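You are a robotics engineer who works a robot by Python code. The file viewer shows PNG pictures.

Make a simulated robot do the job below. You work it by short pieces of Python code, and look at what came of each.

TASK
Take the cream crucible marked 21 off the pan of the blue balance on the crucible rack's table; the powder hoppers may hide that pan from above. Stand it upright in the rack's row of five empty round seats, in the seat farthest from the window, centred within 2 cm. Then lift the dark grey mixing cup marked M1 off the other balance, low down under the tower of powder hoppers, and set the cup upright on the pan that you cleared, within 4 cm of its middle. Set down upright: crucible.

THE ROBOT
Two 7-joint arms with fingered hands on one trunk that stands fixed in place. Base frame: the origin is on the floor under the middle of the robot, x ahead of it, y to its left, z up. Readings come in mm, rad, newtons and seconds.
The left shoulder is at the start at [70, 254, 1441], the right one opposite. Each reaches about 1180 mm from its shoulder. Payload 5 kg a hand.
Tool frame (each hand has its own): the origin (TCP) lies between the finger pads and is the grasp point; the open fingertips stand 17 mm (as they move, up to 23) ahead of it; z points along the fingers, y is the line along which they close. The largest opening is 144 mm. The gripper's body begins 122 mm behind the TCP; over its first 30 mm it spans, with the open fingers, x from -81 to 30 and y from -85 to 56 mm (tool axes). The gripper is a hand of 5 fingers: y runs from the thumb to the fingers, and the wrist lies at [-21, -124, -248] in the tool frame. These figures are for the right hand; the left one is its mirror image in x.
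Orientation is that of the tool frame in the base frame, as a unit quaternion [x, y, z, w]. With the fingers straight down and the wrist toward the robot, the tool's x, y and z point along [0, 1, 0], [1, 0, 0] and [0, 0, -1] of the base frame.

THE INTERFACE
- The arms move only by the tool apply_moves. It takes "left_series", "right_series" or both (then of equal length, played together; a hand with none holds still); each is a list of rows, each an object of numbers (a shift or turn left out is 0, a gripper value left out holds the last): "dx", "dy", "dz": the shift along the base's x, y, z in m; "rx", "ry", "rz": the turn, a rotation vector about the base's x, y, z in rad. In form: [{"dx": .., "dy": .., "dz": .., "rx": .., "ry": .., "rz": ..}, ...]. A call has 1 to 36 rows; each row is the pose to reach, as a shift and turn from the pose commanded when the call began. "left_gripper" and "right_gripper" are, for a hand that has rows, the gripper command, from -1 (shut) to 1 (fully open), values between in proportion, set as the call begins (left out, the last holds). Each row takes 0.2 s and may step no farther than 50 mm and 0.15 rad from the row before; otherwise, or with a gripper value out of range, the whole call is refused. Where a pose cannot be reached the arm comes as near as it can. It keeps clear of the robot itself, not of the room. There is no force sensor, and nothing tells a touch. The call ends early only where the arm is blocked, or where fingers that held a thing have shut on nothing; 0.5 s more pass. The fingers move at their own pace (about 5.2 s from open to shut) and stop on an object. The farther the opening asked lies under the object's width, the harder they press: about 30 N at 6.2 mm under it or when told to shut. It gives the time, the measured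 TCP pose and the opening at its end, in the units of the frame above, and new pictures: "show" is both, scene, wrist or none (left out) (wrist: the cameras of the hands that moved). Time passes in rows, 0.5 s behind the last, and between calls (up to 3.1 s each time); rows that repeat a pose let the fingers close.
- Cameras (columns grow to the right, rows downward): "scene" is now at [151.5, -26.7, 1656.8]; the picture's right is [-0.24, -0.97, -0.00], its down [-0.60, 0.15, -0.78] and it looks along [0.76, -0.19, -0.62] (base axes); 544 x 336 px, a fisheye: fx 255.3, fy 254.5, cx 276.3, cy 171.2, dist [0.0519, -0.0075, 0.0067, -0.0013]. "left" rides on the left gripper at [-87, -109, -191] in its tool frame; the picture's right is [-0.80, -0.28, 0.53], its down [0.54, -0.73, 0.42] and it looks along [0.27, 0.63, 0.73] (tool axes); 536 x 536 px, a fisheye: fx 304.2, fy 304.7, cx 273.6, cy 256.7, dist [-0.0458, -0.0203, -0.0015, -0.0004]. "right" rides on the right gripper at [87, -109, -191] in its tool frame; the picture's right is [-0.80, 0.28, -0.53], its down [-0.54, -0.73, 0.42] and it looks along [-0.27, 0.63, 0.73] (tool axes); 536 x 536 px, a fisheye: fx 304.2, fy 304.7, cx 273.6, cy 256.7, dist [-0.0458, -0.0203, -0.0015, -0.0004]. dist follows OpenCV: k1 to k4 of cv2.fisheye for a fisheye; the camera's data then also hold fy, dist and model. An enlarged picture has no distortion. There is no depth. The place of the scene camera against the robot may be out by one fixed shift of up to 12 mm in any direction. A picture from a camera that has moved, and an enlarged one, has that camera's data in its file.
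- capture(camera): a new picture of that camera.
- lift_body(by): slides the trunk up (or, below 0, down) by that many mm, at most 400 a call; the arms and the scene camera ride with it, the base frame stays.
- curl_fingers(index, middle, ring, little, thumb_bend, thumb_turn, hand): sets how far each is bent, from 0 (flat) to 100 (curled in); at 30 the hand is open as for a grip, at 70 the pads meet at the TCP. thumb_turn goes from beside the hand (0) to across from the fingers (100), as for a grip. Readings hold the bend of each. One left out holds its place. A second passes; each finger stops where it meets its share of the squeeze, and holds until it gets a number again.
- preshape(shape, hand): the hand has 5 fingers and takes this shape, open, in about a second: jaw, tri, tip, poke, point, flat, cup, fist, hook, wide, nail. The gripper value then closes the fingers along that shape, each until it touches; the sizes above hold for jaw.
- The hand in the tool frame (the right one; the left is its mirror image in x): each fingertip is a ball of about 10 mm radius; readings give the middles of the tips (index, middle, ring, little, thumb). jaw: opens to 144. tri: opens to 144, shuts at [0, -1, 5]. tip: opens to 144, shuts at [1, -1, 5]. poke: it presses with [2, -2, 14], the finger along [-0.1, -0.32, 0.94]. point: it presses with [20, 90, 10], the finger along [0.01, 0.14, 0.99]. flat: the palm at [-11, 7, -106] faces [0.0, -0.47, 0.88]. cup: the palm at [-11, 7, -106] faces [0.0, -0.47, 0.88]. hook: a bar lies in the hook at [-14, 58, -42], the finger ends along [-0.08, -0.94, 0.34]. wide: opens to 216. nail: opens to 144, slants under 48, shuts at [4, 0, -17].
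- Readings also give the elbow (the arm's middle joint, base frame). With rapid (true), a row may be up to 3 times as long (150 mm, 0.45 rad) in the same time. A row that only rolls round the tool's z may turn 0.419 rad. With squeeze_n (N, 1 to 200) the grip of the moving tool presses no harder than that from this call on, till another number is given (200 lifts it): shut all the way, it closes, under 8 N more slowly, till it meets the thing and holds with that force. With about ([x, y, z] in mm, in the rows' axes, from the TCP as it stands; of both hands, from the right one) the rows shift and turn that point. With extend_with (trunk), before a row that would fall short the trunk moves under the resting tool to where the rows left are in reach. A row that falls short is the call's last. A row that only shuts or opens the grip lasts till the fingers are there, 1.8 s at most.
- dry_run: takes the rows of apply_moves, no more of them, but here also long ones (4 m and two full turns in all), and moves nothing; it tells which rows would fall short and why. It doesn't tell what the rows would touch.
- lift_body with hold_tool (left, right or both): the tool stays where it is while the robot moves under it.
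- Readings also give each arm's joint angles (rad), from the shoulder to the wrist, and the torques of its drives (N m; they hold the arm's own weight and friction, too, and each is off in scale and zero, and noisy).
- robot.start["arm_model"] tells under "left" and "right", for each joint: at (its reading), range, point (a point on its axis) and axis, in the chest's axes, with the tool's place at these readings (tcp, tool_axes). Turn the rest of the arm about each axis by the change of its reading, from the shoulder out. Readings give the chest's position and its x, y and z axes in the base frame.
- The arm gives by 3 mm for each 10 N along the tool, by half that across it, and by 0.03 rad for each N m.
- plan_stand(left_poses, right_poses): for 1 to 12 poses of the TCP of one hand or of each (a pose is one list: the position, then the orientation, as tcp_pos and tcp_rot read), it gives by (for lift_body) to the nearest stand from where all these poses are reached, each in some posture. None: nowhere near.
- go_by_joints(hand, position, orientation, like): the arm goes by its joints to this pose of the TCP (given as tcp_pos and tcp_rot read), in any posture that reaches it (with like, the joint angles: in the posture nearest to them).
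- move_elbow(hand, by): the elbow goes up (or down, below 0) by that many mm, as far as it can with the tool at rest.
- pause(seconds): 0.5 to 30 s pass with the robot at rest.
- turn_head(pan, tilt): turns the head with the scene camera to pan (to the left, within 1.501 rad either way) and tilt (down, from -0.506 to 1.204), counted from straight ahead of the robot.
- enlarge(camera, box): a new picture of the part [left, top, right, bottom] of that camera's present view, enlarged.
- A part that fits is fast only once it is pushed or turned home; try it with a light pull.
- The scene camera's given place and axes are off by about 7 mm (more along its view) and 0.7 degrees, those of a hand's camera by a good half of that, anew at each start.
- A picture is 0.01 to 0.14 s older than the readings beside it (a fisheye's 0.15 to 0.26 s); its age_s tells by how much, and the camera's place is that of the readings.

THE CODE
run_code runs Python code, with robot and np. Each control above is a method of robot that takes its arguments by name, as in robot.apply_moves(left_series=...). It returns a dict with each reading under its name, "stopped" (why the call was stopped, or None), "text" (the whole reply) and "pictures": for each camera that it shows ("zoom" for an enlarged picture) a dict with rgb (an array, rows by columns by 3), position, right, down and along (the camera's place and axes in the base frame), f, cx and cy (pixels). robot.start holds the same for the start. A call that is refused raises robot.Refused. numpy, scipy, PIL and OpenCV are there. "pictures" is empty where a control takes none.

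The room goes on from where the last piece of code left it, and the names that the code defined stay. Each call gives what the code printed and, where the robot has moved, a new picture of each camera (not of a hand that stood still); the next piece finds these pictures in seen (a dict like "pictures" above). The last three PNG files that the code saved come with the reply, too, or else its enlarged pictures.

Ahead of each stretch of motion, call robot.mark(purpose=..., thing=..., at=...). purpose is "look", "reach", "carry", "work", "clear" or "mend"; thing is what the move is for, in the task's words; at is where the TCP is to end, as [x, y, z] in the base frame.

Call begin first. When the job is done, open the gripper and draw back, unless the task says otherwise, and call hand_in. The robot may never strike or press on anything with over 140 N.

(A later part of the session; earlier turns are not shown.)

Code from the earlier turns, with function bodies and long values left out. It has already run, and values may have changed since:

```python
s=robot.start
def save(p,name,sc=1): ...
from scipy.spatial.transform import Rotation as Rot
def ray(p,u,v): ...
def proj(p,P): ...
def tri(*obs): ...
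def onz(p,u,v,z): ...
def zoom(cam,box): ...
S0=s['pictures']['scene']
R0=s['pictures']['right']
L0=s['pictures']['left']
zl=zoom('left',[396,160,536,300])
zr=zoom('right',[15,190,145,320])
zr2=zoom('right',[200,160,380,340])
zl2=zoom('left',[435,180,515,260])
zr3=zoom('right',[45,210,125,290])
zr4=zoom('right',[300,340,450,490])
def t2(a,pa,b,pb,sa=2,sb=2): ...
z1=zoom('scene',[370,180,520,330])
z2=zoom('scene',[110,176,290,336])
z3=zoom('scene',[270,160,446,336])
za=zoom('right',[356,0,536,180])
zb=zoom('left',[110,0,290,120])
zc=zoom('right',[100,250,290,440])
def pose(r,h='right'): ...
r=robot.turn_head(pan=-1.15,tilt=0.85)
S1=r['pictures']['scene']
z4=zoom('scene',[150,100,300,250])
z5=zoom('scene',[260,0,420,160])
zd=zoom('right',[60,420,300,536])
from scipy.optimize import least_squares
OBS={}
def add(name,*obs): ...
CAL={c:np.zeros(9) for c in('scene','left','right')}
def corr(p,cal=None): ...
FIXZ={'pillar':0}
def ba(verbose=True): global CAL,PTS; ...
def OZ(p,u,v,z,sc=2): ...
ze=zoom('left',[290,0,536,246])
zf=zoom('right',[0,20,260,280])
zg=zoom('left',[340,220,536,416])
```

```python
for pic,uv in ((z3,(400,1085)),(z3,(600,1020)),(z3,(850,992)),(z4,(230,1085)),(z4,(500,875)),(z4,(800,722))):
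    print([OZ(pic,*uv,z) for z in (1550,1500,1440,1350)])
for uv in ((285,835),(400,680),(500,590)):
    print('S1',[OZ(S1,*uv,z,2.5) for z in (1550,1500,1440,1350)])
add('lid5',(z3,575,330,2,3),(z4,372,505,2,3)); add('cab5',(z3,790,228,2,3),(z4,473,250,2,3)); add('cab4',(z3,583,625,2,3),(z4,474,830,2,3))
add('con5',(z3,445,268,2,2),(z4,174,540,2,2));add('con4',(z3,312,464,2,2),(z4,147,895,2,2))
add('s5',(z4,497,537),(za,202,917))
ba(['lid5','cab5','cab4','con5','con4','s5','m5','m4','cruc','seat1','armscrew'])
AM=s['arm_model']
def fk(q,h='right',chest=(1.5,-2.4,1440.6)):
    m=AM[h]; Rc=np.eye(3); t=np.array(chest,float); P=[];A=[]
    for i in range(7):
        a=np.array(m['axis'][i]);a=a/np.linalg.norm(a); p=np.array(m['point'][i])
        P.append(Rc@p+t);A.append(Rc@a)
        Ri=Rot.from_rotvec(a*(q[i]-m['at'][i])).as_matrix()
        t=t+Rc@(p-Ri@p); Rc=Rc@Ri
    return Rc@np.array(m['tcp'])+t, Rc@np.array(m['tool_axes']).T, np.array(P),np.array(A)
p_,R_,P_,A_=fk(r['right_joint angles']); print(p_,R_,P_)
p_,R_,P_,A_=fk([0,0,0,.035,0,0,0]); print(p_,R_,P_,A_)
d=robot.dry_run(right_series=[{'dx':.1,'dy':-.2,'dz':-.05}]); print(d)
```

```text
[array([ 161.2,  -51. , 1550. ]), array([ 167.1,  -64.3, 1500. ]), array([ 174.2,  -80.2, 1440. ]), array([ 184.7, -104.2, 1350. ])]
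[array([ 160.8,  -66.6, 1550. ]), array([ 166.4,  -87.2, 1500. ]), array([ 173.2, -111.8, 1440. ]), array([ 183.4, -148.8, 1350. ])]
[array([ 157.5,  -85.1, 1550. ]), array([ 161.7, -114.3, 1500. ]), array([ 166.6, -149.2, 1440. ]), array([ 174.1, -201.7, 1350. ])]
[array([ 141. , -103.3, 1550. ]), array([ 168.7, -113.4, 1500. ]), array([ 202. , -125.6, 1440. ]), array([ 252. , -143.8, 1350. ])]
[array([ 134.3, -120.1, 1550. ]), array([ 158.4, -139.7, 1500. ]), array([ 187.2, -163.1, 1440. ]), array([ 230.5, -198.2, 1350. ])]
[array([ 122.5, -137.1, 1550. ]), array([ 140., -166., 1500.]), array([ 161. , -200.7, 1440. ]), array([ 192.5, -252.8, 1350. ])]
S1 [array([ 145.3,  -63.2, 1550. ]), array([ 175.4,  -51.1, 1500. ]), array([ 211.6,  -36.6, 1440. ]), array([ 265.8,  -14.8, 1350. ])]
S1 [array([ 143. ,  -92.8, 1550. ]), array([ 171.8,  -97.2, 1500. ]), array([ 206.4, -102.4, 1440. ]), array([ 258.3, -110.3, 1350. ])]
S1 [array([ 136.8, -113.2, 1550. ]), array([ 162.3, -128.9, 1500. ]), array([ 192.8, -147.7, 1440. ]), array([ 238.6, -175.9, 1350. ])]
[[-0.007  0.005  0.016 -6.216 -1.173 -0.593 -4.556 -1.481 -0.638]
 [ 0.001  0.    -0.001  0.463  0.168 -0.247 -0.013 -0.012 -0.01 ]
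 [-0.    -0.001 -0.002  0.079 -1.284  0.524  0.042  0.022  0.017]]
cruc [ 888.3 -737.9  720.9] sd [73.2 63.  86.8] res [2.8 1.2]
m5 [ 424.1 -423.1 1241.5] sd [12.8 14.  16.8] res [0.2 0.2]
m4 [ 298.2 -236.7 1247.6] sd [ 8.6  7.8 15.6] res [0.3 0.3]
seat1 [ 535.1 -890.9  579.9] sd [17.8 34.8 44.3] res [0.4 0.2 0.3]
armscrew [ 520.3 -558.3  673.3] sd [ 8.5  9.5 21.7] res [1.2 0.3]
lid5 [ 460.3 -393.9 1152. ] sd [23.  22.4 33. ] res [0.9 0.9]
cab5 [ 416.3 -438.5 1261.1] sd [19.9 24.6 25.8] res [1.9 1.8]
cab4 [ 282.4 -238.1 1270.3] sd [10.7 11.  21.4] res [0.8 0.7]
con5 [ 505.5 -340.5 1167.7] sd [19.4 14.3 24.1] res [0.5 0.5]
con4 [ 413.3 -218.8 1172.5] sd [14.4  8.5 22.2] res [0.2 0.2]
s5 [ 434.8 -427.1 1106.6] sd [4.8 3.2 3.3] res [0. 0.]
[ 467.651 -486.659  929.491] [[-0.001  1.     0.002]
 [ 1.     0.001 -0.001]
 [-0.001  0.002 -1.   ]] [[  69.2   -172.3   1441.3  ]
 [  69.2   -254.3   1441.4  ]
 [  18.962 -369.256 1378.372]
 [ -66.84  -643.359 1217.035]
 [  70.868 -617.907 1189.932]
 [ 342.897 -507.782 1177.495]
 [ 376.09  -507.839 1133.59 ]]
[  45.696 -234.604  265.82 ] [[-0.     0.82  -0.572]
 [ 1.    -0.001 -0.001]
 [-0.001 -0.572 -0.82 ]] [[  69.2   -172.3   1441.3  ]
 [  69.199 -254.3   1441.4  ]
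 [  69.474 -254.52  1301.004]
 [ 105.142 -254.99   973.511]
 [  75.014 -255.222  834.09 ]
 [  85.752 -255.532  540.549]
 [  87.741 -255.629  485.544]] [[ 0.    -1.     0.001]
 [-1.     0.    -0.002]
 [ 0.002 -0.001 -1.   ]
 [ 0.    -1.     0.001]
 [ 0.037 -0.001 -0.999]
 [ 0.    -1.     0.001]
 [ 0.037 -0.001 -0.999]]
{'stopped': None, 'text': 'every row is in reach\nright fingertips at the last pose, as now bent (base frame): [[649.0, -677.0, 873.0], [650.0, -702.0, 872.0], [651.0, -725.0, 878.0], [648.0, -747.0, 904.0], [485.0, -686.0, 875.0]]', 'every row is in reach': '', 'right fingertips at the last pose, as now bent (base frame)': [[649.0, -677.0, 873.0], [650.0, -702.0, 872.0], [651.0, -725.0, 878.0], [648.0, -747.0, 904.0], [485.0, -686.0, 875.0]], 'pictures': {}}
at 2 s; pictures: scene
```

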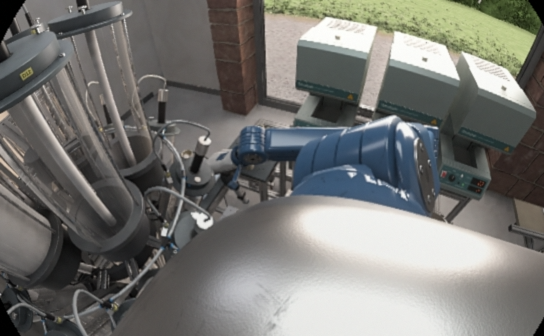

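```python
print('lid6',OZ(z4,115,172,1152),OZ(S0,948,410,1152,2.5),'tip6',OZ(S1,408,225,1243,2.5),'lid7',OZ(S1,273,310,1152,2.5))
print('cab',OZ(L0,762,662,0),OZ(L0,570,765,0))
def Rtool(psi,pitch,roll=0):
    # psi: azimuth of the fingers, pitch: down; thumb on the left, index on top
    R0_=np.array([[0,0,1],[0,-1,0],[1,0,0.]])
    return Rot.from_euler('ZYX',[psi,pitch,roll],degrees=True).as_matrix()@R0_
LIM=np.array(AM['right']['range'])
def ik(p,Rm,q0,chest,ez=None,it=60):
    q=np.array(q0,float)
    for _ in range(it):
        t,Rc,P,A=fk(q,chest=chest)
        e=np.r_[(p-t)/300,Rot.from_matrix(Rm@Rc.T).as_rotvec()]
        J=np.vstack([np.cross(A,t-P).T/300,A.T])
        if ez is not None:
            Je=np.zeros(7);Je[:3]=np.cross(A[:3],P[3]-P[:3])[:,2]/300
            J=np.vstack([J,Je]);e=np.r_[e,(ez-P[3][2])/300]
        if np.abs(e).max()<1e-4:break
        dq=J.T@np.linalg.solve(J@J.T+1e-4*np.eye(len(e)),e)
        q=np.clip(q+dq*min(1,.3/np.abs(dq).max()),LIM[:,0],LIM[:,1])
    return q,np.abs(e).max()
TC=np.array([680,-151.])
CAPS={};BOX={}
def hopper(n,az,rl=327):
    u=np.array([np.cos(np.radians(az)),np.sin(np.radians(az))])
    f=lambda r_,z:np.r_[TC+u*r_,z]
    CAPS['hop%d'%n]=(f(rl-175,840),f(rl-22,1112),70); CAPS['mot%d'%n]=(f(rl,1152),f(rl+68,1270),24)
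    CAPS['tube%d'%n]=(f(30,490),f(rl-175,840),20)
hopper(2,124,350);hopper(3,157,365);hopper(4,-164,335);hopper(5,-132);hopper(6,-88,335);hopper(7,-52,335)
BOX['bracket']=([490,-582,640],[552,-365,700]);BOX['post']=([470,-520,0],[580,-360,660])
BOX['table']=([670,-870,0],[1050,-492,580]);BOX['rack']=([485,-1220,0],[830,-840,580]);BOX['crucs']=([573,-1205,578],[780,-857,650])
BOX['bal2']=([715,-820,578],[1040,-570,660]);BOX['furn']=([-900,-1800,0],[490,-1170,1300]);BOX['stand']=([-600,-800,0],[170,-455,600])
BOX['frame']=([450,-370,0],[520,170,230]);BOX['bal1']=([570,-260,0],[790,30,250])
CAPS['slantR']=(np.array([490,-340,230.]),np.array([900,-340,700.]),30)
def dist(P):
    out={}
    for n,(a,b,r_) in CAPS.items():
        t=np.clip((P-a)@(b-a)/((b-a)@(b-a)),0,1); out[n]=np.linalg.norm(P-a-t[:,None]*(b-a),axis=1)-r_
    for n,(lo,hi) in BOX.items():
        d=np.maximum(np.array(lo)-P,P-np.array(hi)); out[n]=np.linalg.norm(np.maximum(d,0),axis=1)+np.minimum(d.max(1),0)
    return out
def seg(a,b,r_,n,name): return [(np.array(a)+(np.array(b,float)-a)*t,r_,name) for t in np.linspace(0,1,n)]
def handpts(w=144):
    h=w/2+10
    L=seg([-21,-124,-248],[-21,-55,-150],48,4,'wrist')+seg([-2,-50,-150],[0,35,-100],32,4,'palm')+seg([-48,-50,-150],[-52,35,-105],30,4,'palm')
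    for x,z in((9,5),(-16,6),(-39,0),(-61,-25)): L+=seg([x,45,-85],[x,h+10,z-40],13,3,'fing')+seg([x,h+10,z-40],[x,h,z],11,3,'fing')
    L+=seg([0,-40,-130],[0,-65,-75],28,3,'thumb')+seg([0,-70,-65],[0,-h,3],13,4,'thumb')+[(np.array([87,-109,-195.]),28,'cam')]+seg([20,-115,-215],[80,-110,-200],14,3,'cam')
    return L
def clear(q,chest,w=144,extra=[],skip=()):
    t,Rc,P,A=fk(q,chest=chest)
    L=[(t+Rc@a,r_,n) for a,r_,n in handpts(w)+extra]+seg(P[1],P[3],72,8,'upper')+seg(P[3],P[4],62,3,'fore')+seg(P[4],P[5],52,8,'fore')
    X=np.array([a[0] for a in L]);RR=np.array([a[1] for a in L])
    o=[(round(float((d-RR).min())),n,L[int((d-RR).argmin())][2]) for n,d in dist(X).items() if n not in skip]
    return sorted(o)[:3]
from scipy.interpolate import CubicSpline,PchipInterpolator
def path(way,v=36,wv=.11,nmin=3,ease=True):
    # way: list of (p,R); smooth path, eased at both ends
    P=np.array([a[0] for a in way],float); R0_=way[0][1]
    rv=np.array([Rot.from_matrix(a[1]@R0_.T).as_rotvec() for a in way])
    d=np.r_[0,np.cumsum([max(np.linalg.norm(P[i+1]-P[i])/v,Rot.from_matrix(way[i+1][1]@way[i][1].T).magnitude()/wv,1e-3) for i in range(len(way)-1)])]
    sp=PchipInterpolator(d,np.c_[P,rv]); u=np.linspace(0,d[-1],600); Y=sp(u)
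    c=np.r_[0,np.cumsum(np.maximum(np.linalg.norm(np.diff(Y[:,:3],axis=0),axis=1)/v,np.linalg.norm(np.diff(Y[:,3:],axis=0),axis=1)/wv))]
    n=max(nmin,int(np.ceil(c[-1]+(2 if ease else 0))))
    wgt=np.array([min(1,(i+1)/3,(n-i)/3) if ease else 1 for i in range(n)]); sN=np.cumsum(wgt)/wgt.sum()*c[-1]
    Y=sp(np.interp(sN,c,u))
    return [(y[:3],Rot.from_rotvec(y[3:]).as_matrix()@R0_) for y in Y]
def rows(pl,start):
    out=[]
    for p,Rm in pl:
        d=(p-start[0])/1000; rv=Rot.from_matrix(Rm@start[1].T).as_rotvec()
        out.append(dict(zip(('dx','dy','dz','rx','ry','rz'),map(float,np.r_[d,rv]))))
    return out
def check(pl,q0,chest,w=144,extra=[],skip=(),every=1):
    q=q0
    for i,(p,Rm) in enumerate(pl):
        q,e=ik(p,Rm,q,chest)
        if i%every==0 or i==len(pl)-1: print(i,p.round(),'elb',fk(q,chest=chest)[2][3].round(),q.round(2),'' if e<1e-3 else 'ERR %.3f'%e,clear(q,chest,w,extra,skip))
    return q
CMD=pose(r); chest=r['chest position']
print(clear(r['right_joint angles'],chest))
Ra=Rtool(0,52)
def slerp(A,B,t): return Rot.from_rotvec(Rot.from_matrix(B@A.T).as_rotvec()*t).as_matrix()@A
pl=path([CMD,(np.array([490,-610,895.]),slerp(CMD[1],Ra,.25)),(np.array([570,-700,855.]),slerp(CMD[1],Ra,.65)),(np.array([690,-720,830.]),Ra)])
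q=check(pl,r['right_joint angles'],chest)
print(robot.dry_run(right_series=rows(pl,CMD))['text'])
```

```text
lid6 [ 695.  -519.8 1152. ] [ 702.  -526.2 1152. ] tip6 [ 705.5 -578.3 1243. ] lid7 [ 906.8 -445.1 1152. ]
cab [661.3 280.3   0. ] [661.2 731.3   0. ]
[(22, 'hop5', 'cam'), (54, 'mot5', 'fore'), (66, 'hop4', 'cam')]
0 [ 469. -498.  924.] elb [ -72. -640. 1215.] [-0.68  0.94  0.31  2.22  0.64 -0.92  0.48]  [(22, 'hop5', 'cam'), (54, 'mot5', 'cam'), (76, 'hop4', 'cam')]
1 [ 471. -520.  919.] elb [ -82. -633. 1210.] [-0.7   0.92  0.35  2.18  0.65 -0.88  0.49]  [(25, 'hop5', 'cam'), (57, 'mot5', 'cam'), (95, 'hop6', 'fing')]
2 [ 476. -553.  911.] elb [ -93. -623. 1200.] [-0.7   0.88  0.39  2.12  0.66 -0.84  0.5 ]  [(35, 'hop5', 'cam'), (68, 'mot5', 'cam'), (124, 'hop6', 'fing')]
3 [ 482. -584.  903.] elb [ -98. -612. 1187.] [-0.69  0.84  0.41  2.06  0.66 -0.81  0.53]  [(48, 'hop5', 'cam'), (82, 'mot5', 'cam'), (151, 'hop6', 'palm')]
4 [ 489. -608.  896.] elb [-100. -598. 1171.] [-0.66  0.79  0.43  2.01  0.64 -0.79  0.56]  [(59, 'hop5', 'cam'), (95, 'mot5', 'cam'), (171, 'hop6', 'palm')]
5 [ 498. -628.  889.] elb [ -98. -583. 1152.] [-0.62  0.75  0.44  1.97  0.61 -0.78  0.61]  [(69, 'hop5', 'cam'), (107, 'mot5', 'cam'), (175, 'bracket', 'thumb')]
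6 [ 508. -646.  882.] elb [ -91. -568. 1131.] [-0.57  0.7   0.44  1.93  0.57 -0.78  0.66]  [(79, 'hop5', 'cam'), (118, 'mot5', 'cam'), (164, 'bracket', 'thumb')]
7 [ 520. -662.  875.] elb [ -81. -551. 1110.] [-0.51  0.65  0.45  1.88  0.53 -0.78  0.71]  [(89, 'hop5', 'cam'), (130, 'mot5', 'cam'), (154, 'bracket', 'thumb')]
8 [ 533. -677.  869.] elb [ -67. -533. 1089.] [-0.45  0.6   0.45  1.84  0.47 -0.79  0.77]  [(99, 'hop5', 'cam'), (142, 'mot5', 'cam'), (147, 'bracket', 'thumb')]
9 [ 548. -688.  863.] elb [ -50. -513. 1068.] [-0.39  0.55  0.46  1.8   0.41 -0.81  0.83]  [(108, 'hop5', 'cam'), (142, 'bracket', 'thumb'), (153, 'mot5', 'cam')]
10 [ 563. -697.  857.] elb [ -29. -491. 1049.] [-0.32  0.5   0.47  1.77  0.33 -0.82  0.89]  [(117, 'hop5', 'cam'), (139, 'bracket', 'thumb'), (146, 'hop6', 'cam')]
11 [ 579. -703.  852.] elb [  -6. -468. 1030.] [-0.26  0.44  0.48  1.74  0.25 -0.83  0.95]  [(125, 'hop5', 'cam'), (133, 'hop6', 'cam'), (135, 'bracket', 'thumb')]
12 [ 598. -708.  847.] elb [  21. -445. 1015.] [-0.19  0.38  0.49  1.7   0.17 -0.85  1.01]  [(119, 'hop6', 'cam'), (133, 'bracket', 'thumb'), (136, 'hop5', 'cam')]
13 [ 618. -713.  842.] elb [  53. -421. 1003.] [-0.11  0.33  0.51  1.66  0.08 -0.86  1.08]  [(106, 'hop6', 'cam'), (131, 'hop5', 'fore'), (137, 'bracket', 'thumb')]
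14 [ 641. -717.  838.] elb [  87. -398.  995.] [-0.03  0.27  0.53  1.61 -0.02 -0.86  1.15]  [(94, 'hop6', 'cam'), (115, 'hop5', 'fore'), (127, 'mot4', 'upper')]
15 [ 665. -719.  834.] elb [ 123. -376.  991.] [ 0.05  0.22  0.55  1.55 -0.13 -0.86  1.23]  [(83, 'hop6', 'cam'), (96, 'hop5', 'fore'), (110, 'mot4', 'upper')]
16 [ 681. -720.  831.] elb [ 148. -362.  991.] [ 0.11  0.19  0.56  1.51 -0.2  -0.86  1.29]  [(78, 'hop6', 'cam'), (81, 'hop5', 'fore'), (99, 'mot4', 'upper')]
17 [ 690. -720.  830.] elb [ 161. -355.  992.] [ 0.13  0.17  0.57  1.49 -0.24 -0.86  1.32]  [(74, 'hop5', 'fore'), (75, 'hop6', 'cam'), (93, 'mot4', 'upper')]
every row is in reach
right fingertips at the last pose, as now bent (base frame): [[700.0, -800.0, 833.0], [681.0, -801.0, 817.0], [659.0, -802.0, 808.0], [626.0, -799.0, 815.0], [692.0, -636.0, 829.0]]
at 2 s; pictures: scene
```

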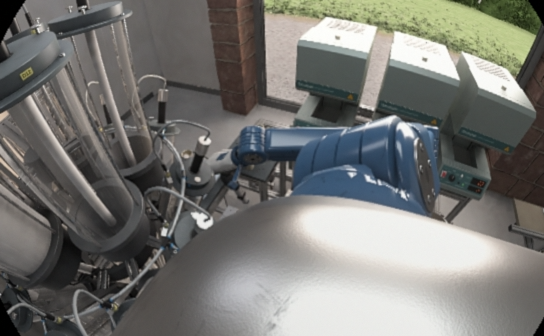

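```python
hopper(6,-87,372);hopper(7,-52,372)
def show(r,h='right'):
    p,Rm=pose(r,h)
    print('t',r['time_s'],'stopped',r['stopped'],'tcp',p,'err',(p-CMD[0]).round(1),Rot.from_matrix(Rm@CMD[1].T).as_rotvec(),'w',r[h+'_gripper_width'],'bend',r[h+'_bend'])
    print(' elbow',r[h+'_elbow'],'q',r[h+'_joint angles'],'chest',r['chest position'],'\n tips',r[h+'_fingertips'],'\n tau',r[h+'_joint torques'])
def go(pl,**kw):
    global CMD,r
    assert len(pl)<=36
    r=robot.apply_moves(right_series=rows(pl,CMD),**kw)
    CMD=pl[-1]; show(r)
    if r['stopped']: print(r['text'])
    return r
pl=path([CMD,(np.array([472,-600,895.]),slerp(CMD[1],Ra,.22)),(np.array([535,-690,862.]),slerp(CMD[1],Ra,.62)),(np.array([630,-715,840.]),Ra)])
q=check(pl,r['right_joint angles'],chest,every=3)
robot.mark(purpose="reach",thing="cream crucible marked 21",at=[915,-710,710])
r=robot.preshape(shape='tri',hand='right'); show(r)
go(pl,right_gripper=0.45);
```

```text
0 [ 468. -498.  924.] elb [ -73. -640. 1215.] [-0.69  0.94  0.31  2.22  0.64 -0.92  0.48]  [(23, 'hop5', 'cam'), (55, 'mot5', 'cam'), (68, 'hop6', 'fing')]
3 [ 471. -584.  900.] elb [-109. -609. 1191.] [-0.72  0.83  0.43  2.07  0.66 -0.79  0.51]  [(56, 'hop5', 'cam'), (91, 'mot5', 'cam'), (138, 'hop6', 'fing')]
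6 [ 487. -643.  881.] elb [-111. -561. 1136.] [-0.62  0.68  0.47  1.96  0.58 -0.77  0.64]  [(85, 'hop5', 'cam'), (124, 'mot5', 'cam'), (170, 'bracket', 'thumb')]
9 [ 522. -682.  866.] elb [ -74. -505. 1071.] [-0.45  0.53  0.5   1.86  0.42 -0.81  0.81]  [(104, 'hop5', 'cam'), (145, 'bracket', 'thumb'), (147, 'mot5', 'cam')]
12 [ 562. -702.  854.] elb [ -12. -435. 1016.] [-0.26  0.36  0.54  1.78  0.19 -0.86  1.  ]  [(122, 'hop5', 'cam'), (131, 'hop6', 'cam'), (137, 'bracket', 'thumb')]
15 [ 612. -714.  843.] elb [  75. -365.  985.] [-0.05  0.2   0.59  1.68 -0.07 -0.89  1.2 ]  [(88, 'hop6', 'cam'), (110, 'hop5', 'fore'), (130, 'mot4', 'upper')]
17 [ 630. -715.  840.] elb [ 107. -342.  982.] [ 0.02  0.14  0.62  1.64 -0.17 -0.89  1.27]  [(74, 'hop6', 'cam'), (91, 'hop5', 'fore'), (115, 'mot4', 'upper')]
t 2.5 stopped None tcp [ 467.4 -486.7  926.8] err [-0.2  0.   0.2] [-0.     0.    -0.001] w 142.2 bend [31.0, 30.0, 94.0, 92.0, 31.0, 97.0]
 elbow [-65.9, -643.5, 1216.7] q [-0.675, 0.956, 0.297, 2.241, 0.632, -0.939, 0.485] chest [1.4, -2.4, 1440.6] 
 tips [[11.8, 80.8, 4.4], [-12.5, 82.1, 6.2], [-35.1, -9.6, -75.1], [-51.8, -14.0, -78.9], [0.5, -83.4, 3.0]] 
 tau [8.24, 20.45, 13.7, 11.31, -0.86, 1.91, 0.02]
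t 7.3 stopped None tcp [ 630.9 -714.   841.6] err [0.9 1.  1.6] [0.001 0.006 0.003] w 102.6 bend [41.0, 41.0, 95.0, 96.0, 43.0, 99.0]
 elbow [91.3, -368.8, 986.4] q [-0.024, 0.211, 0.548, 1.658, -0.161, -0.922, 1.368] chest [2.9, -0.2, 1440.4] 
 tips [[12.1, 61.8, 6.0], [-13.0, 62.8, 5.5], [-34.8, -10.1, -78.7], [-51.7, -12.4, -87.8], [-0.4, -62.9, 4.1]] 
 tau [18.83, 18.88, 2.94, 20.13, -1.21, 2.34, -0.1]
at 7 s; pictures: scene, right
```

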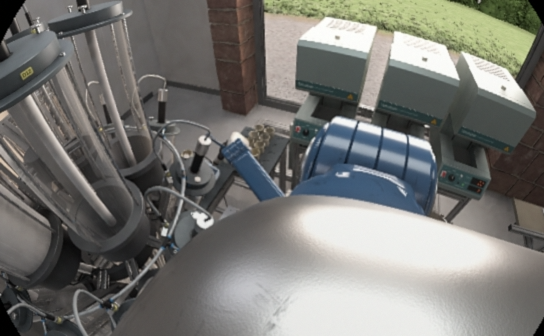

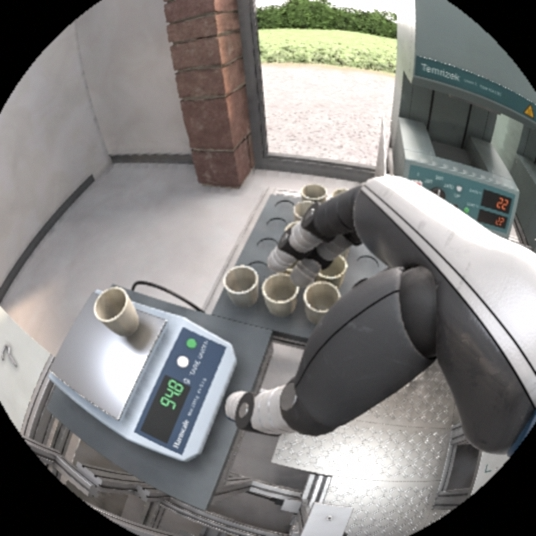

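```python
def zoom(cam,box):
    z=robot.enlarge(camera=cam,box=box)['pictures']['zoom']; z['cam']=cam; return z
R1=dict(seen['right'],cam='right')
y1=zoom('right',[45,270,245,470]); y2=zoom('right',[80,275,155,350]); y3=zoom('scene',[225,110,305,190])
save(y1,'a.png',2);save(y2,'b.png',2);save(y3,'c.png',2)
```

```text
at 7 s; pictures: a.png, b.png, c.png
```

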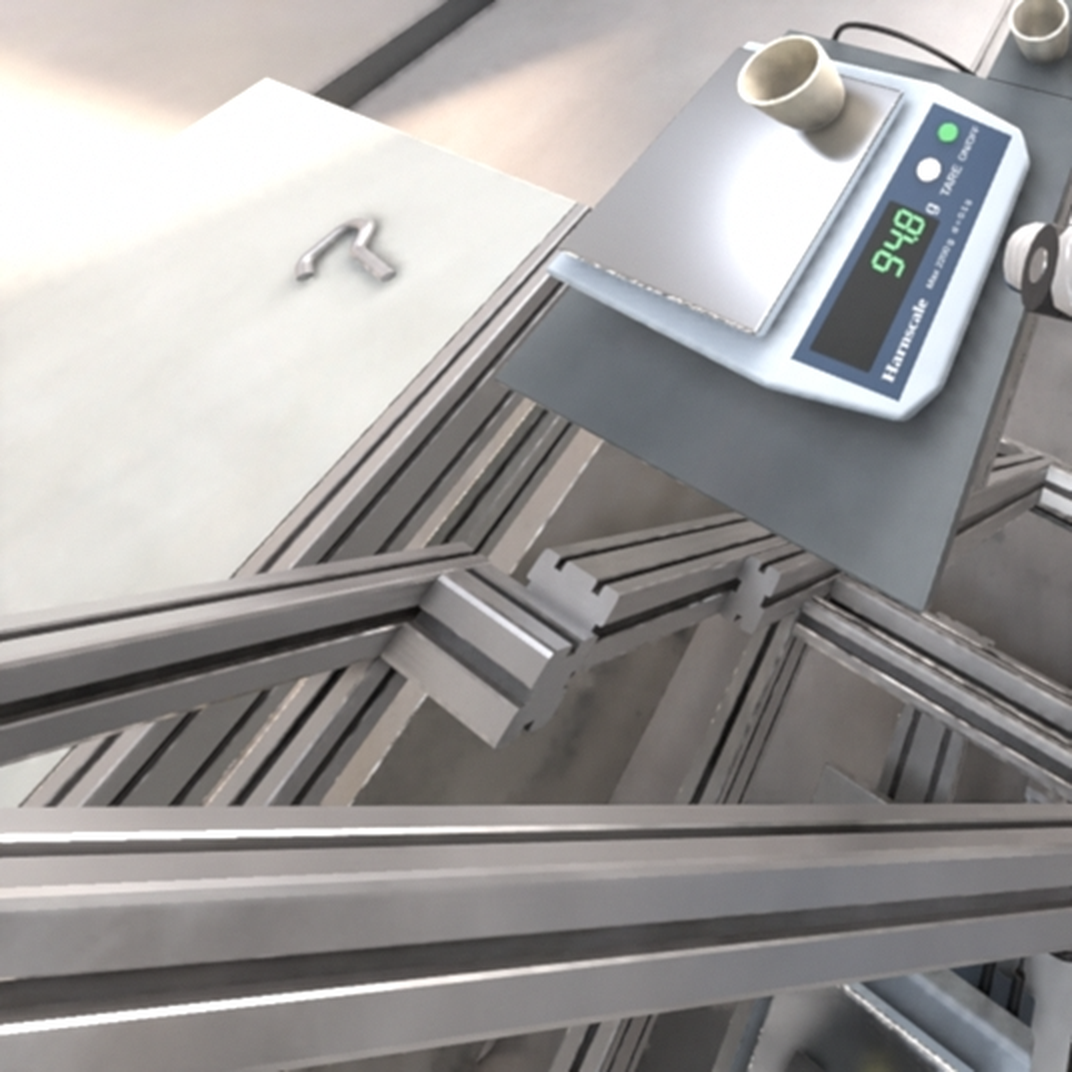

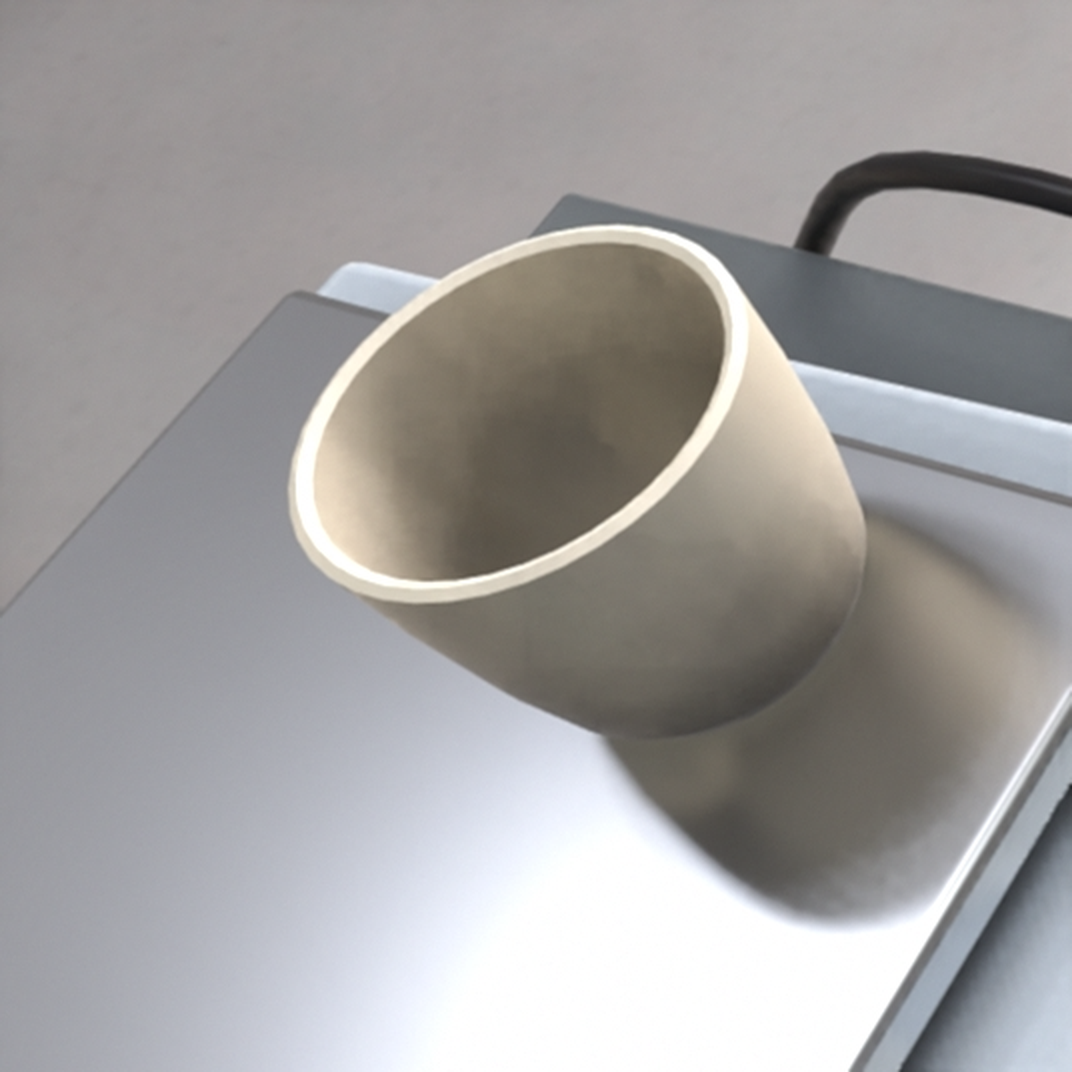

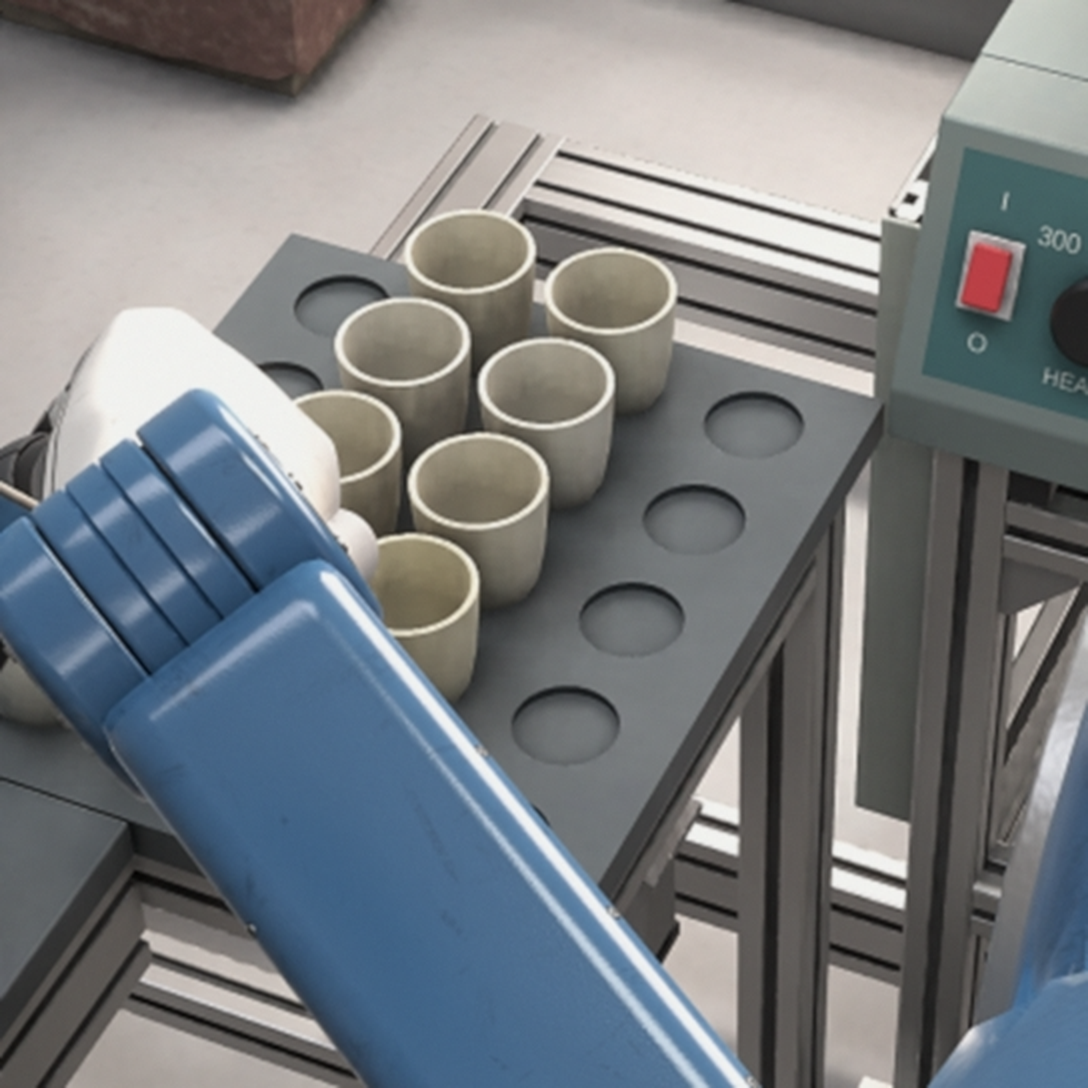

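```python
y4=zoom('right',[205,170,385,350]); y5=zoom('right',[125,320,245,440]); y6=zoom('right',[210,440,380,536])
save(y4,'a.png',2);save(y5,'b.png',2);save(y6,'c.png',2)
```

```text
at 7 s; pictures: a.png, b.png, c.png
```

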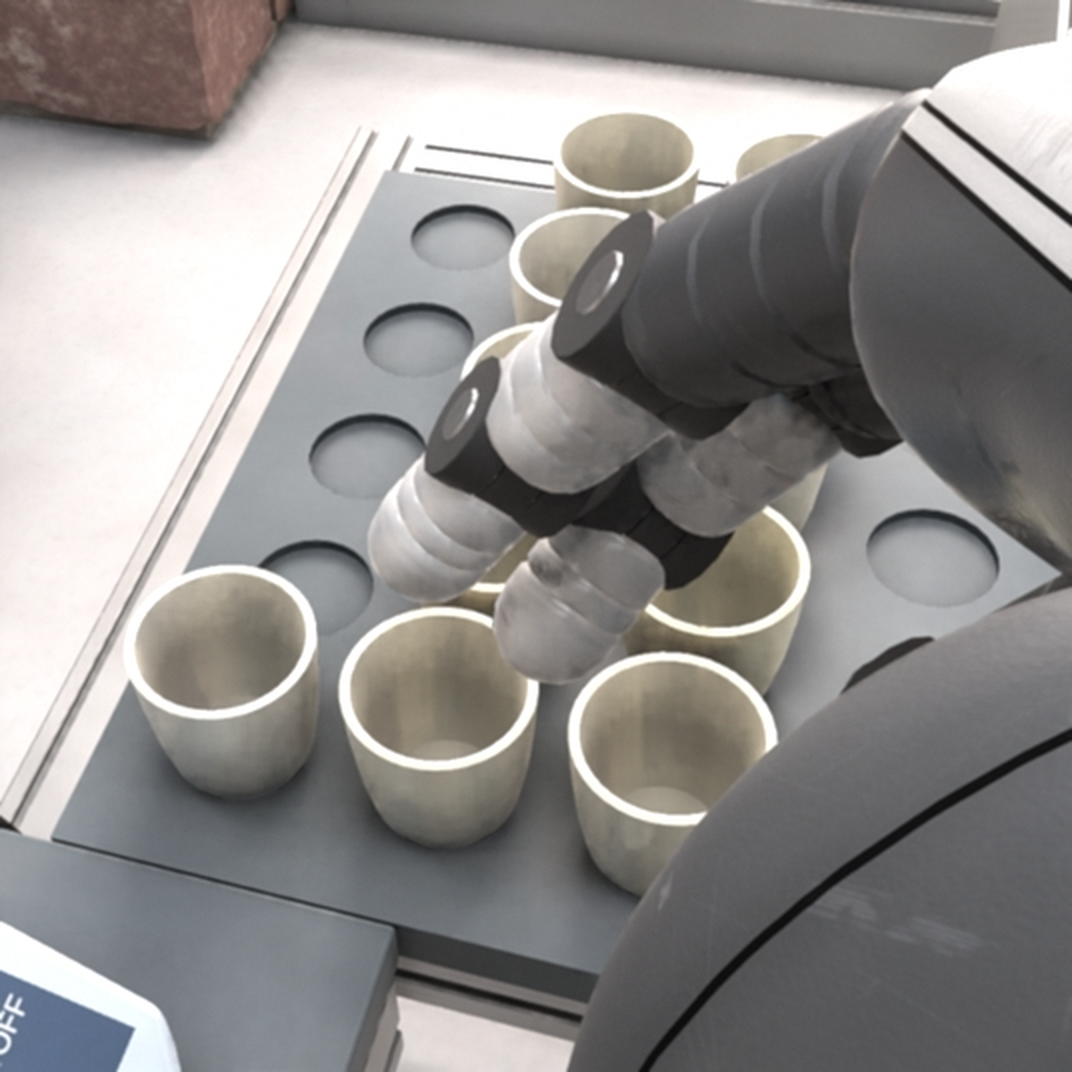

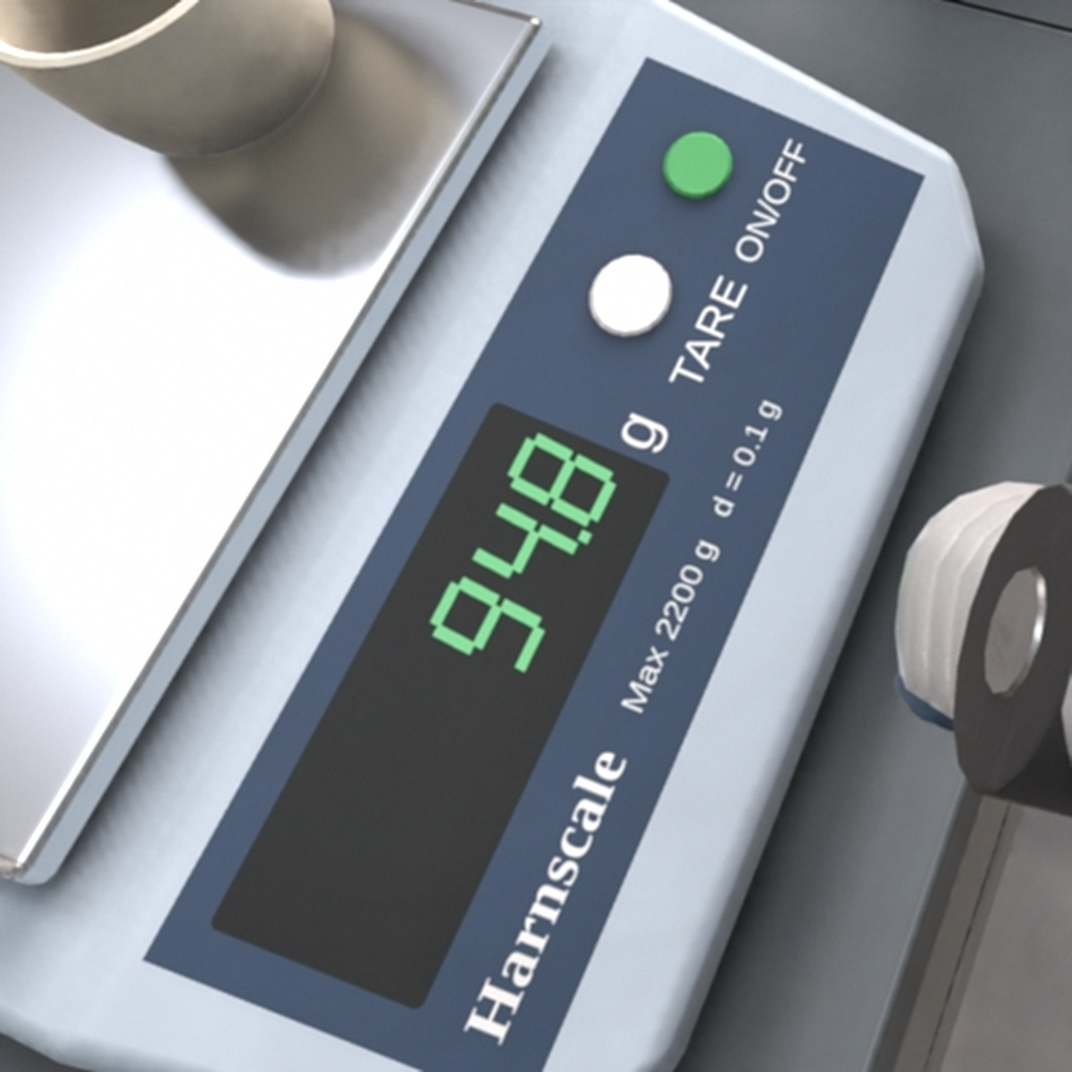

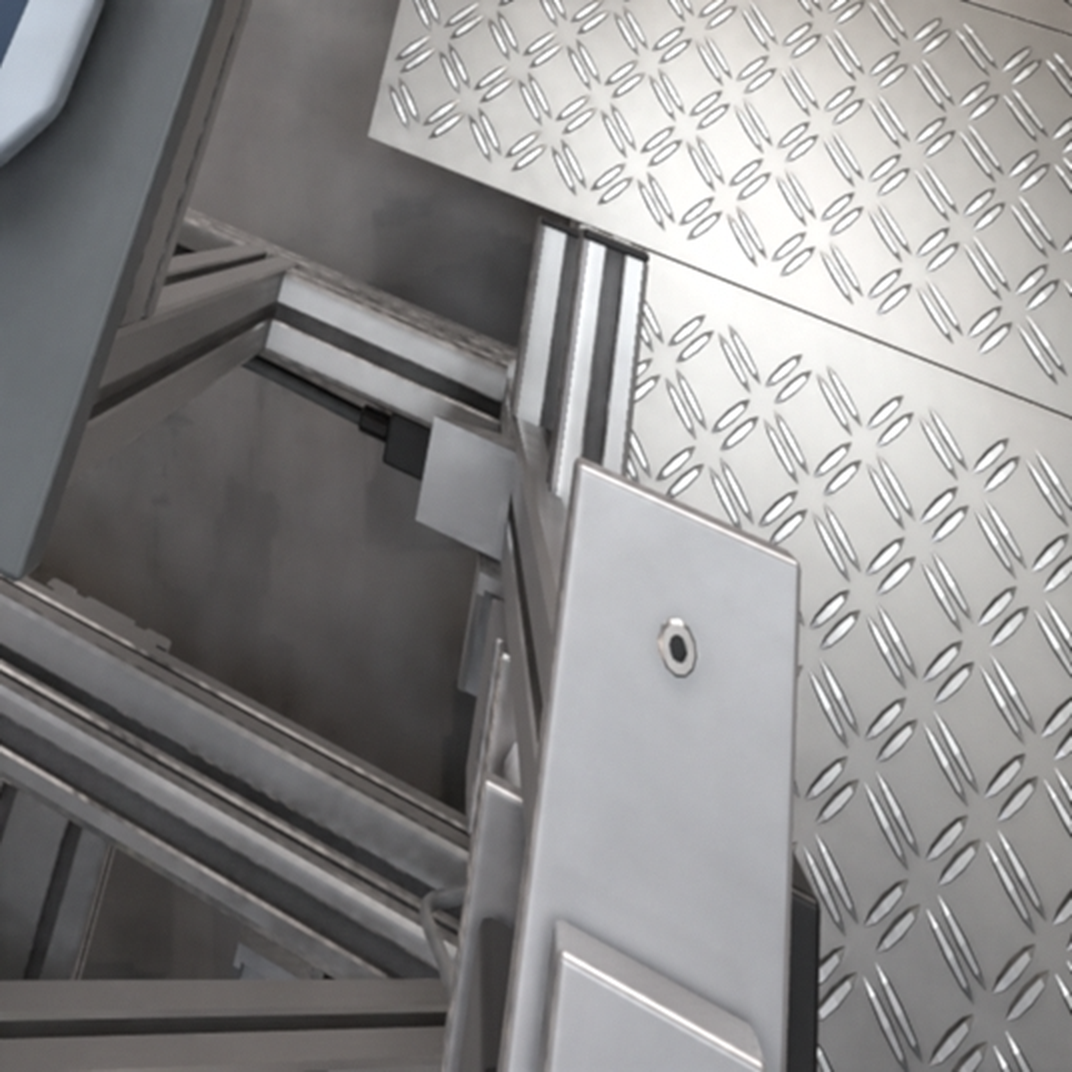

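```python
add('armscrew',(y6,678,648)); add('seat2',(y3,566,724),(y4,932,557))
add('seat3',(y3,632,619),(zr4,376,379));add('seat4',(y3,694,519),(zr4,445,416));add('seat5',(y3,754,424),(zr4,510,451))
add('rackfar',(y3,292,233),(y4,386,171),(z3,875,272));add('rackc2',(y3,882,403),(zr4,551,554))
add('bseat5',(y3,342,306),(y4,463,237));add('rim35',(y3,470,251),(y4,626,154),(zr4,571,237))
add('pillar',(y3,294,93),(y4,210,134));add('tabjoin',(y3,129,822),(y4,393,926))
add('tare2',(zr2,364,375,1),(y5,630,294));add('panelBL',(zr2,205,341,1),(y1,899,401));add('dispBL',(zr2,228,319,1),(y5,419,1009));add('dispBR',(zr2,322,382,1),(y5,669,477))
add('tabNL',(zr2,56,355,1),(y1,922,609),(y6,18,578));add('tabFL',(zr2,207,79,1),(y1,496,377));add('pan2FL',(zr2,318,109,1),(y1,554,250))
add('cruc',(y2,518,413))
ba()
```

```text
[[-0.006  0.003  0.014 -6.431 -1.562 -0.966 -3.153 -4.775 -0.194]
 [ 0.003 -0.001 -0.003  0.216 -0.579  0.156  0.016 -0.019  0.003]
 [ 0.003  0.001 -0.004  2.783 -1.811  1.26   0.005  0.05   0.005]]
panNL [595.  -64.9 251.6] sd [3.7 2.8 9. ] res [0. 0.]
panNR [ 595.2 -243.8  251.4] sd [3.4 2.1 9.1] res [0.4 0.8 1.2]
bbNL [623.1 -93.3 256. ] sd [3.8 2.7 8.9] res [0.2 0.2]
bbNR [ 623.7 -215.1  255.3] sd [3.7 2.2 9.1] res [0. 0.]
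fs1 [ 609.9 -168.7  481. ] sd [3.2 2.2 6.3] res [0.3 0.3]
fs2 [ 642.9 -219.8  480.5] sd [3.4 2.1 6.4] res [0.2 0.2]
green [609.7 -19.4 226.7] sd [3.9 3.1 9.4] res [0.3 0.3]
ps1 [559.3   9.8 162.9] sd [ 3.7  3.4 10.3] res [0.5 0.6]
ps2 [ 559.8 -278.6  163.6] sd [ 3.2  1.9 10.2] res [0.7 0.6 1.5 0.5]
cruc [ 878.5 -727.7  736.4] sd [11.1  5.1 11.8] res [2.2 3.5 0.1]
m5 [ 427.8 -426.3 1242.2] sd [ 9.7 11.3 12.5] res [0.2 0.2]
m4 [ 301.  -239.9 1248.1] sd [ 6.3  6.1 11.4] res [0.3 0.2]
k5a [ 509.4 -422.4 1159.5] sd [12.1 11.3 15. ] res [0.3 0.3]
k5b [ 439.3 -373.8 1148.4] sd [ 9.9  9.7 14.9] res [0.1 0.1]
k4 [ 369.3 -274.5 1167. ] sd [ 7.9  6.9 13.8] res [0.2 0.2]
s4 [ 391.5 -281.7 1149.6] sd [ 8.5  7.1 14.4] res [0.5 0.5]
seat1 [ 542.8 -898.5  575.3] sd [16.2 32.6 41.6] res [0.5 0.3 0.3]
seat2 [ 539.6 -966.2  583.8] sd [1.9 4.  5.4] res [ 3.4  3.6  4.4 44.8]
rackc [ 510.2 -881.3  526.9] sd [15.3 32.7 44.5] res [1.2 1.1 1. ]
pillar [ 1278.6 -1981.     -0.3] sd [5.5 6.7 3. ] res [2.9 4.2 3.8 3.8 1.4]
wincorner [ 1245.6 -2439.     -3.7] sd [ 98.9 209.3 144.9] res [2.8 2.7]
furnc [  502.3 -1300.    892.1] sd [19.1 61.1 37.8] res [2.5 2.3]
furnI [  445.3 -1225.9   699.8] sd [ 2.7 10.1  7.3] res [1.2 0.7 0.1 0.7]
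armscrew [ 521.3 -556.5  684.2] sd [1.7 1.4 4.3] res [0.5 1.6 1. ]
rcam [ 367.2 -422.1 1107.6] sd [20.9 30.3 44.9] res [0.6 0.6]
lid5 [ 464.2 -397.1 1152.2] sd [21.6 21.3 30.9] res [0.9 0.9]
cab5 [ 420.  -441.7 1261.9] sd [18.2 23.  23.3] res [1.8 1.7]
cab4 [ 285.2 -241.3 1270.9] sd [ 9.1  9.8 18.8] res [0.7 0.7]
con5 [ 509.3 -343.4 1168. ] sd [17.4 12.9 21.3] res [0.5 0.4]
con4 [ 416.5 -221.8 1172.7] sd [12.5  7.5 19.3] res [0.2 0.2]
s5 [ 438.2 -429.7 1107.8] sd [3.2 2.1 3.3] res [0.3 0. ]
seat3 [  537.1 -1022.4   591.8] sd [ 4.9 13.6 13. ] res [0.2 0.1]
seat4 [  537.2 -1090.6   591.7] sd [ 4.6 13.7 12.1] res [0.2 0.1]
seat5 [  538.  -1161.6   589.2] sd [ 4.5 14.1 11.6] res [0.2 0.1]
rackfar [  793.6 -1192.6   593.9] sd [ 5.9 12.7 10.5] res [2.1 0.8 1.4]
rackc2 [  489.4 -1196.4   591.8] sd [ 3.7 13.8 10.9] res [1.5 0.6]
bseat5 [  746.2 -1153.8   594. ] sd [ 4.8 11.8 10.3] res [2.  0.4]
rim35 [  677.1 -1156.6   647.1] sd [3.1 7.  6. ] res [2.1 1.4 1.5]
tabjoin [ 678.6 -831.   594.5] sd [3.1 4.8 9.1] res [0.6 0.1]
tare2 [ 770.  -711.9  661.6] sd [4.  2.4 6. ] res [0.3 0.2]
panelBL [ 725.9 -581.7  639.4] sd [3.1 1.5 5.3] res [0.2 0.1]
dispBL [ 748.3 -588.9  649.3] sd [3.4 1.5 5.3] res [0. 0.]
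dispBR [ 747.5 -682.   651.3] sd [3.6 2.  5.7] res [0.1 0. ]
tabNL [ 682.7 -497.8  579.5] sd [2.6 1.6 5.2] res [0.8 0.7 0.5]
tabFL [1051.  -501.1  583.6] sd [6.9 2.2 6.4] res [1.2 0.8]
pan2FL [ 983.5 -585.4  684.6] sd [6.4 2.  5.6] res [0.1 0. ]
at 7 s; pictures: none, as the robot has not moved
```

```python
OBS['seat2']=[o for o in OBS['seat2'] if o[0] is not y4]; add('seat3',(y4,932,557))
ba(['seat1','seat2','seat3','seat4','seat5','cruc','pan2FL','rim35','rackfar','tabjoin','tabNL','tare2','panNR','bbNL','bbNR','fs1'])
def circ(P):
    P=np.array(P)[:,:2];A=np.c_[2*P,np.ones(len(P))];x=np.linalg.lstsq(A,(P**2).sum(1),rcond=None)[0]
    rr=np.sqrt(x[2]+x[0]**2+x[1]**2);return x[:2].round(1),round(rr,1),round(float(np.std(np.linalg.norm(P-x[:2],axis=1))),2)
rim=[(289,490),(320,392),(400,310),(500,249),(620,225),(705,249),(748,330),(720,430),(640,517),(540,577),(420,602),(330,575)]
for z in(735,740,745,750): print(z,circ([OZ(y2,*a,z) for a in rim]))
foot=[(610,735),(660,738),(720,727),(780,696),(830,645),(858,595)]
for z in(680,685,690): print(z,circ([OZ(y2,*a,z) for a in foot]))
zp=PTS['pan2FL'][2]
print([OZ(*a,zp) for a in((y1,554,250),(y2,297,290),(y5,540,20),(y5,18,872))])
zk=PTS['seat3'][2]
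print('seat1',OZ(z4,822,516,zk),OZ(z3,818,540,zk), 'seat r',circ([OZ(y4,*a,zk) for a in((866,550),(925,509),(999,565),(940,606))]))
for z in (645,650):
  print(circ([OZ(y4,*a,z) for a in((568,730),(600,675),(668,652),(740,678),(776,735),(670,825),(600,797))]),circ([OZ(y4,*a,z) for a in((339,690),(370,630),(445,607),(538,690),(500,748),(430,770),(365,748))]))
```

```text
[[-0.005  0.003  0.013 -6.828 -0.756 -2.418 -3.171 -2.175 -0.461]
 [ 0.002 -0.002 -0.003  0.132 -0.332  0.615  0.014 -0.009 -0.004]
 [ 0.004  0.002 -0.005  0.153 -2.924  1.254  0.007  0.024  0.012]]
panNR [ 595.4 -242.   250.8] sd [3.4 2.  9. ] res [0.5 0.8 1.1]
bbNL [623.2 -91.7 255.5] sd [3.8 2.6 8.9] res [0.2 0.2]
bbNR [ 623.9 -213.4  254.8] sd [3.7 2.2 9. ] res [0.1 0. ]
fs1 [ 609.7 -167.   481. ] sd [3.2 2.2 6.3] res [0.3 0.3]
cruc [ 885.3 -729.8  732.2] sd [10.9  5.1 11.8] res [2.1 1.7 0. ]
seat1 [ 541.2 -892.1  581.2] sd [16.4 32.9 41.9] res [0.4 0.2 0.3]
seat2 [ 540.4 -959.5  583.5] sd [ 4.7 11.7 12.7] res [0.7 0.4 1.1]
seat3 [  538.9 -1023.2   589.4] sd [1.8 4.2 5.3] res [0.3 0.  0.1]
seat4 [  538.8 -1090.4   590.2] sd [ 4.5 13.6 11.9] res [0. 0.]
seat5 [  539.6 -1161.7   587.8] sd [ 4.4 14.  11.4] res [0.1 0. ]
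rackfar [  794.6 -1190.2   596.6] sd [ 5.7 12.4 10.3] res [0.7 0.2 0.3]
rim35 [  680.  -1159.3   645.4] sd [3.  6.9 5.9] res [0.8 0.3 0.5]
tabjoin [ 682.5 -834.9  588.2] sd [3.  4.7 8.9] res [0.9 0.2]
tare2 [ 776.3 -714.2  654.6] sd [3.6 2.3 5.6] res [0.1 0. ]
tabNL [ 686.3 -496.7  573.3] sd [2.3 1.5 4.9] res [1.  0.7 0.5]
pan2FL [ 993.2 -585.4  678.1] sd [5.9 2.  5.4] res [0.3 0.2]
735 (array([ 883. , -730.2]), np.float64(30.0), 0.19)
740 (array([ 878.2, -728.2]), np.float64(29.5), 0.18)
745 (array([ 873.4, -726.2]), np.float64(29.1), 0.17)
750 (array([ 868.6, -724.3]), np.float64(28.6), 0.16)
680 (array([ 882., -730.]), np.float64(22.6), 0.18)
685 (array([ 877.9, -728.3]), np.float64(22.2), 0.2)
690 (array([ 873.9, -726.7]), np.float64(22.0), 0.2)
[array([ 993.4, -585.3,  678.1]), array([ 992. , -761.1,  678.1]), array([ 818.6, -760.5,  678.1]), array([ 818.8, -586.5,  678.1])]
seat1 [ 537.9 -886.2  589.4] [ 538.3 -885.   589.4] seat r (array([  538.9, -1023.6]), np.float64(22.9), 0.05)
(array([ 609.9, -886.1]), np.float64(29.9), 0.24) (array([ 680.8, -886.4]), np.float64(29.9), 0.37)
(array([ 609.6, -882.7]), np.float64(29.5), 0.25) (array([ 679.6, -882.9]), np.float64(29.6), 0.35)
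at 7 s; pictures: none, as the robot has not moved
```

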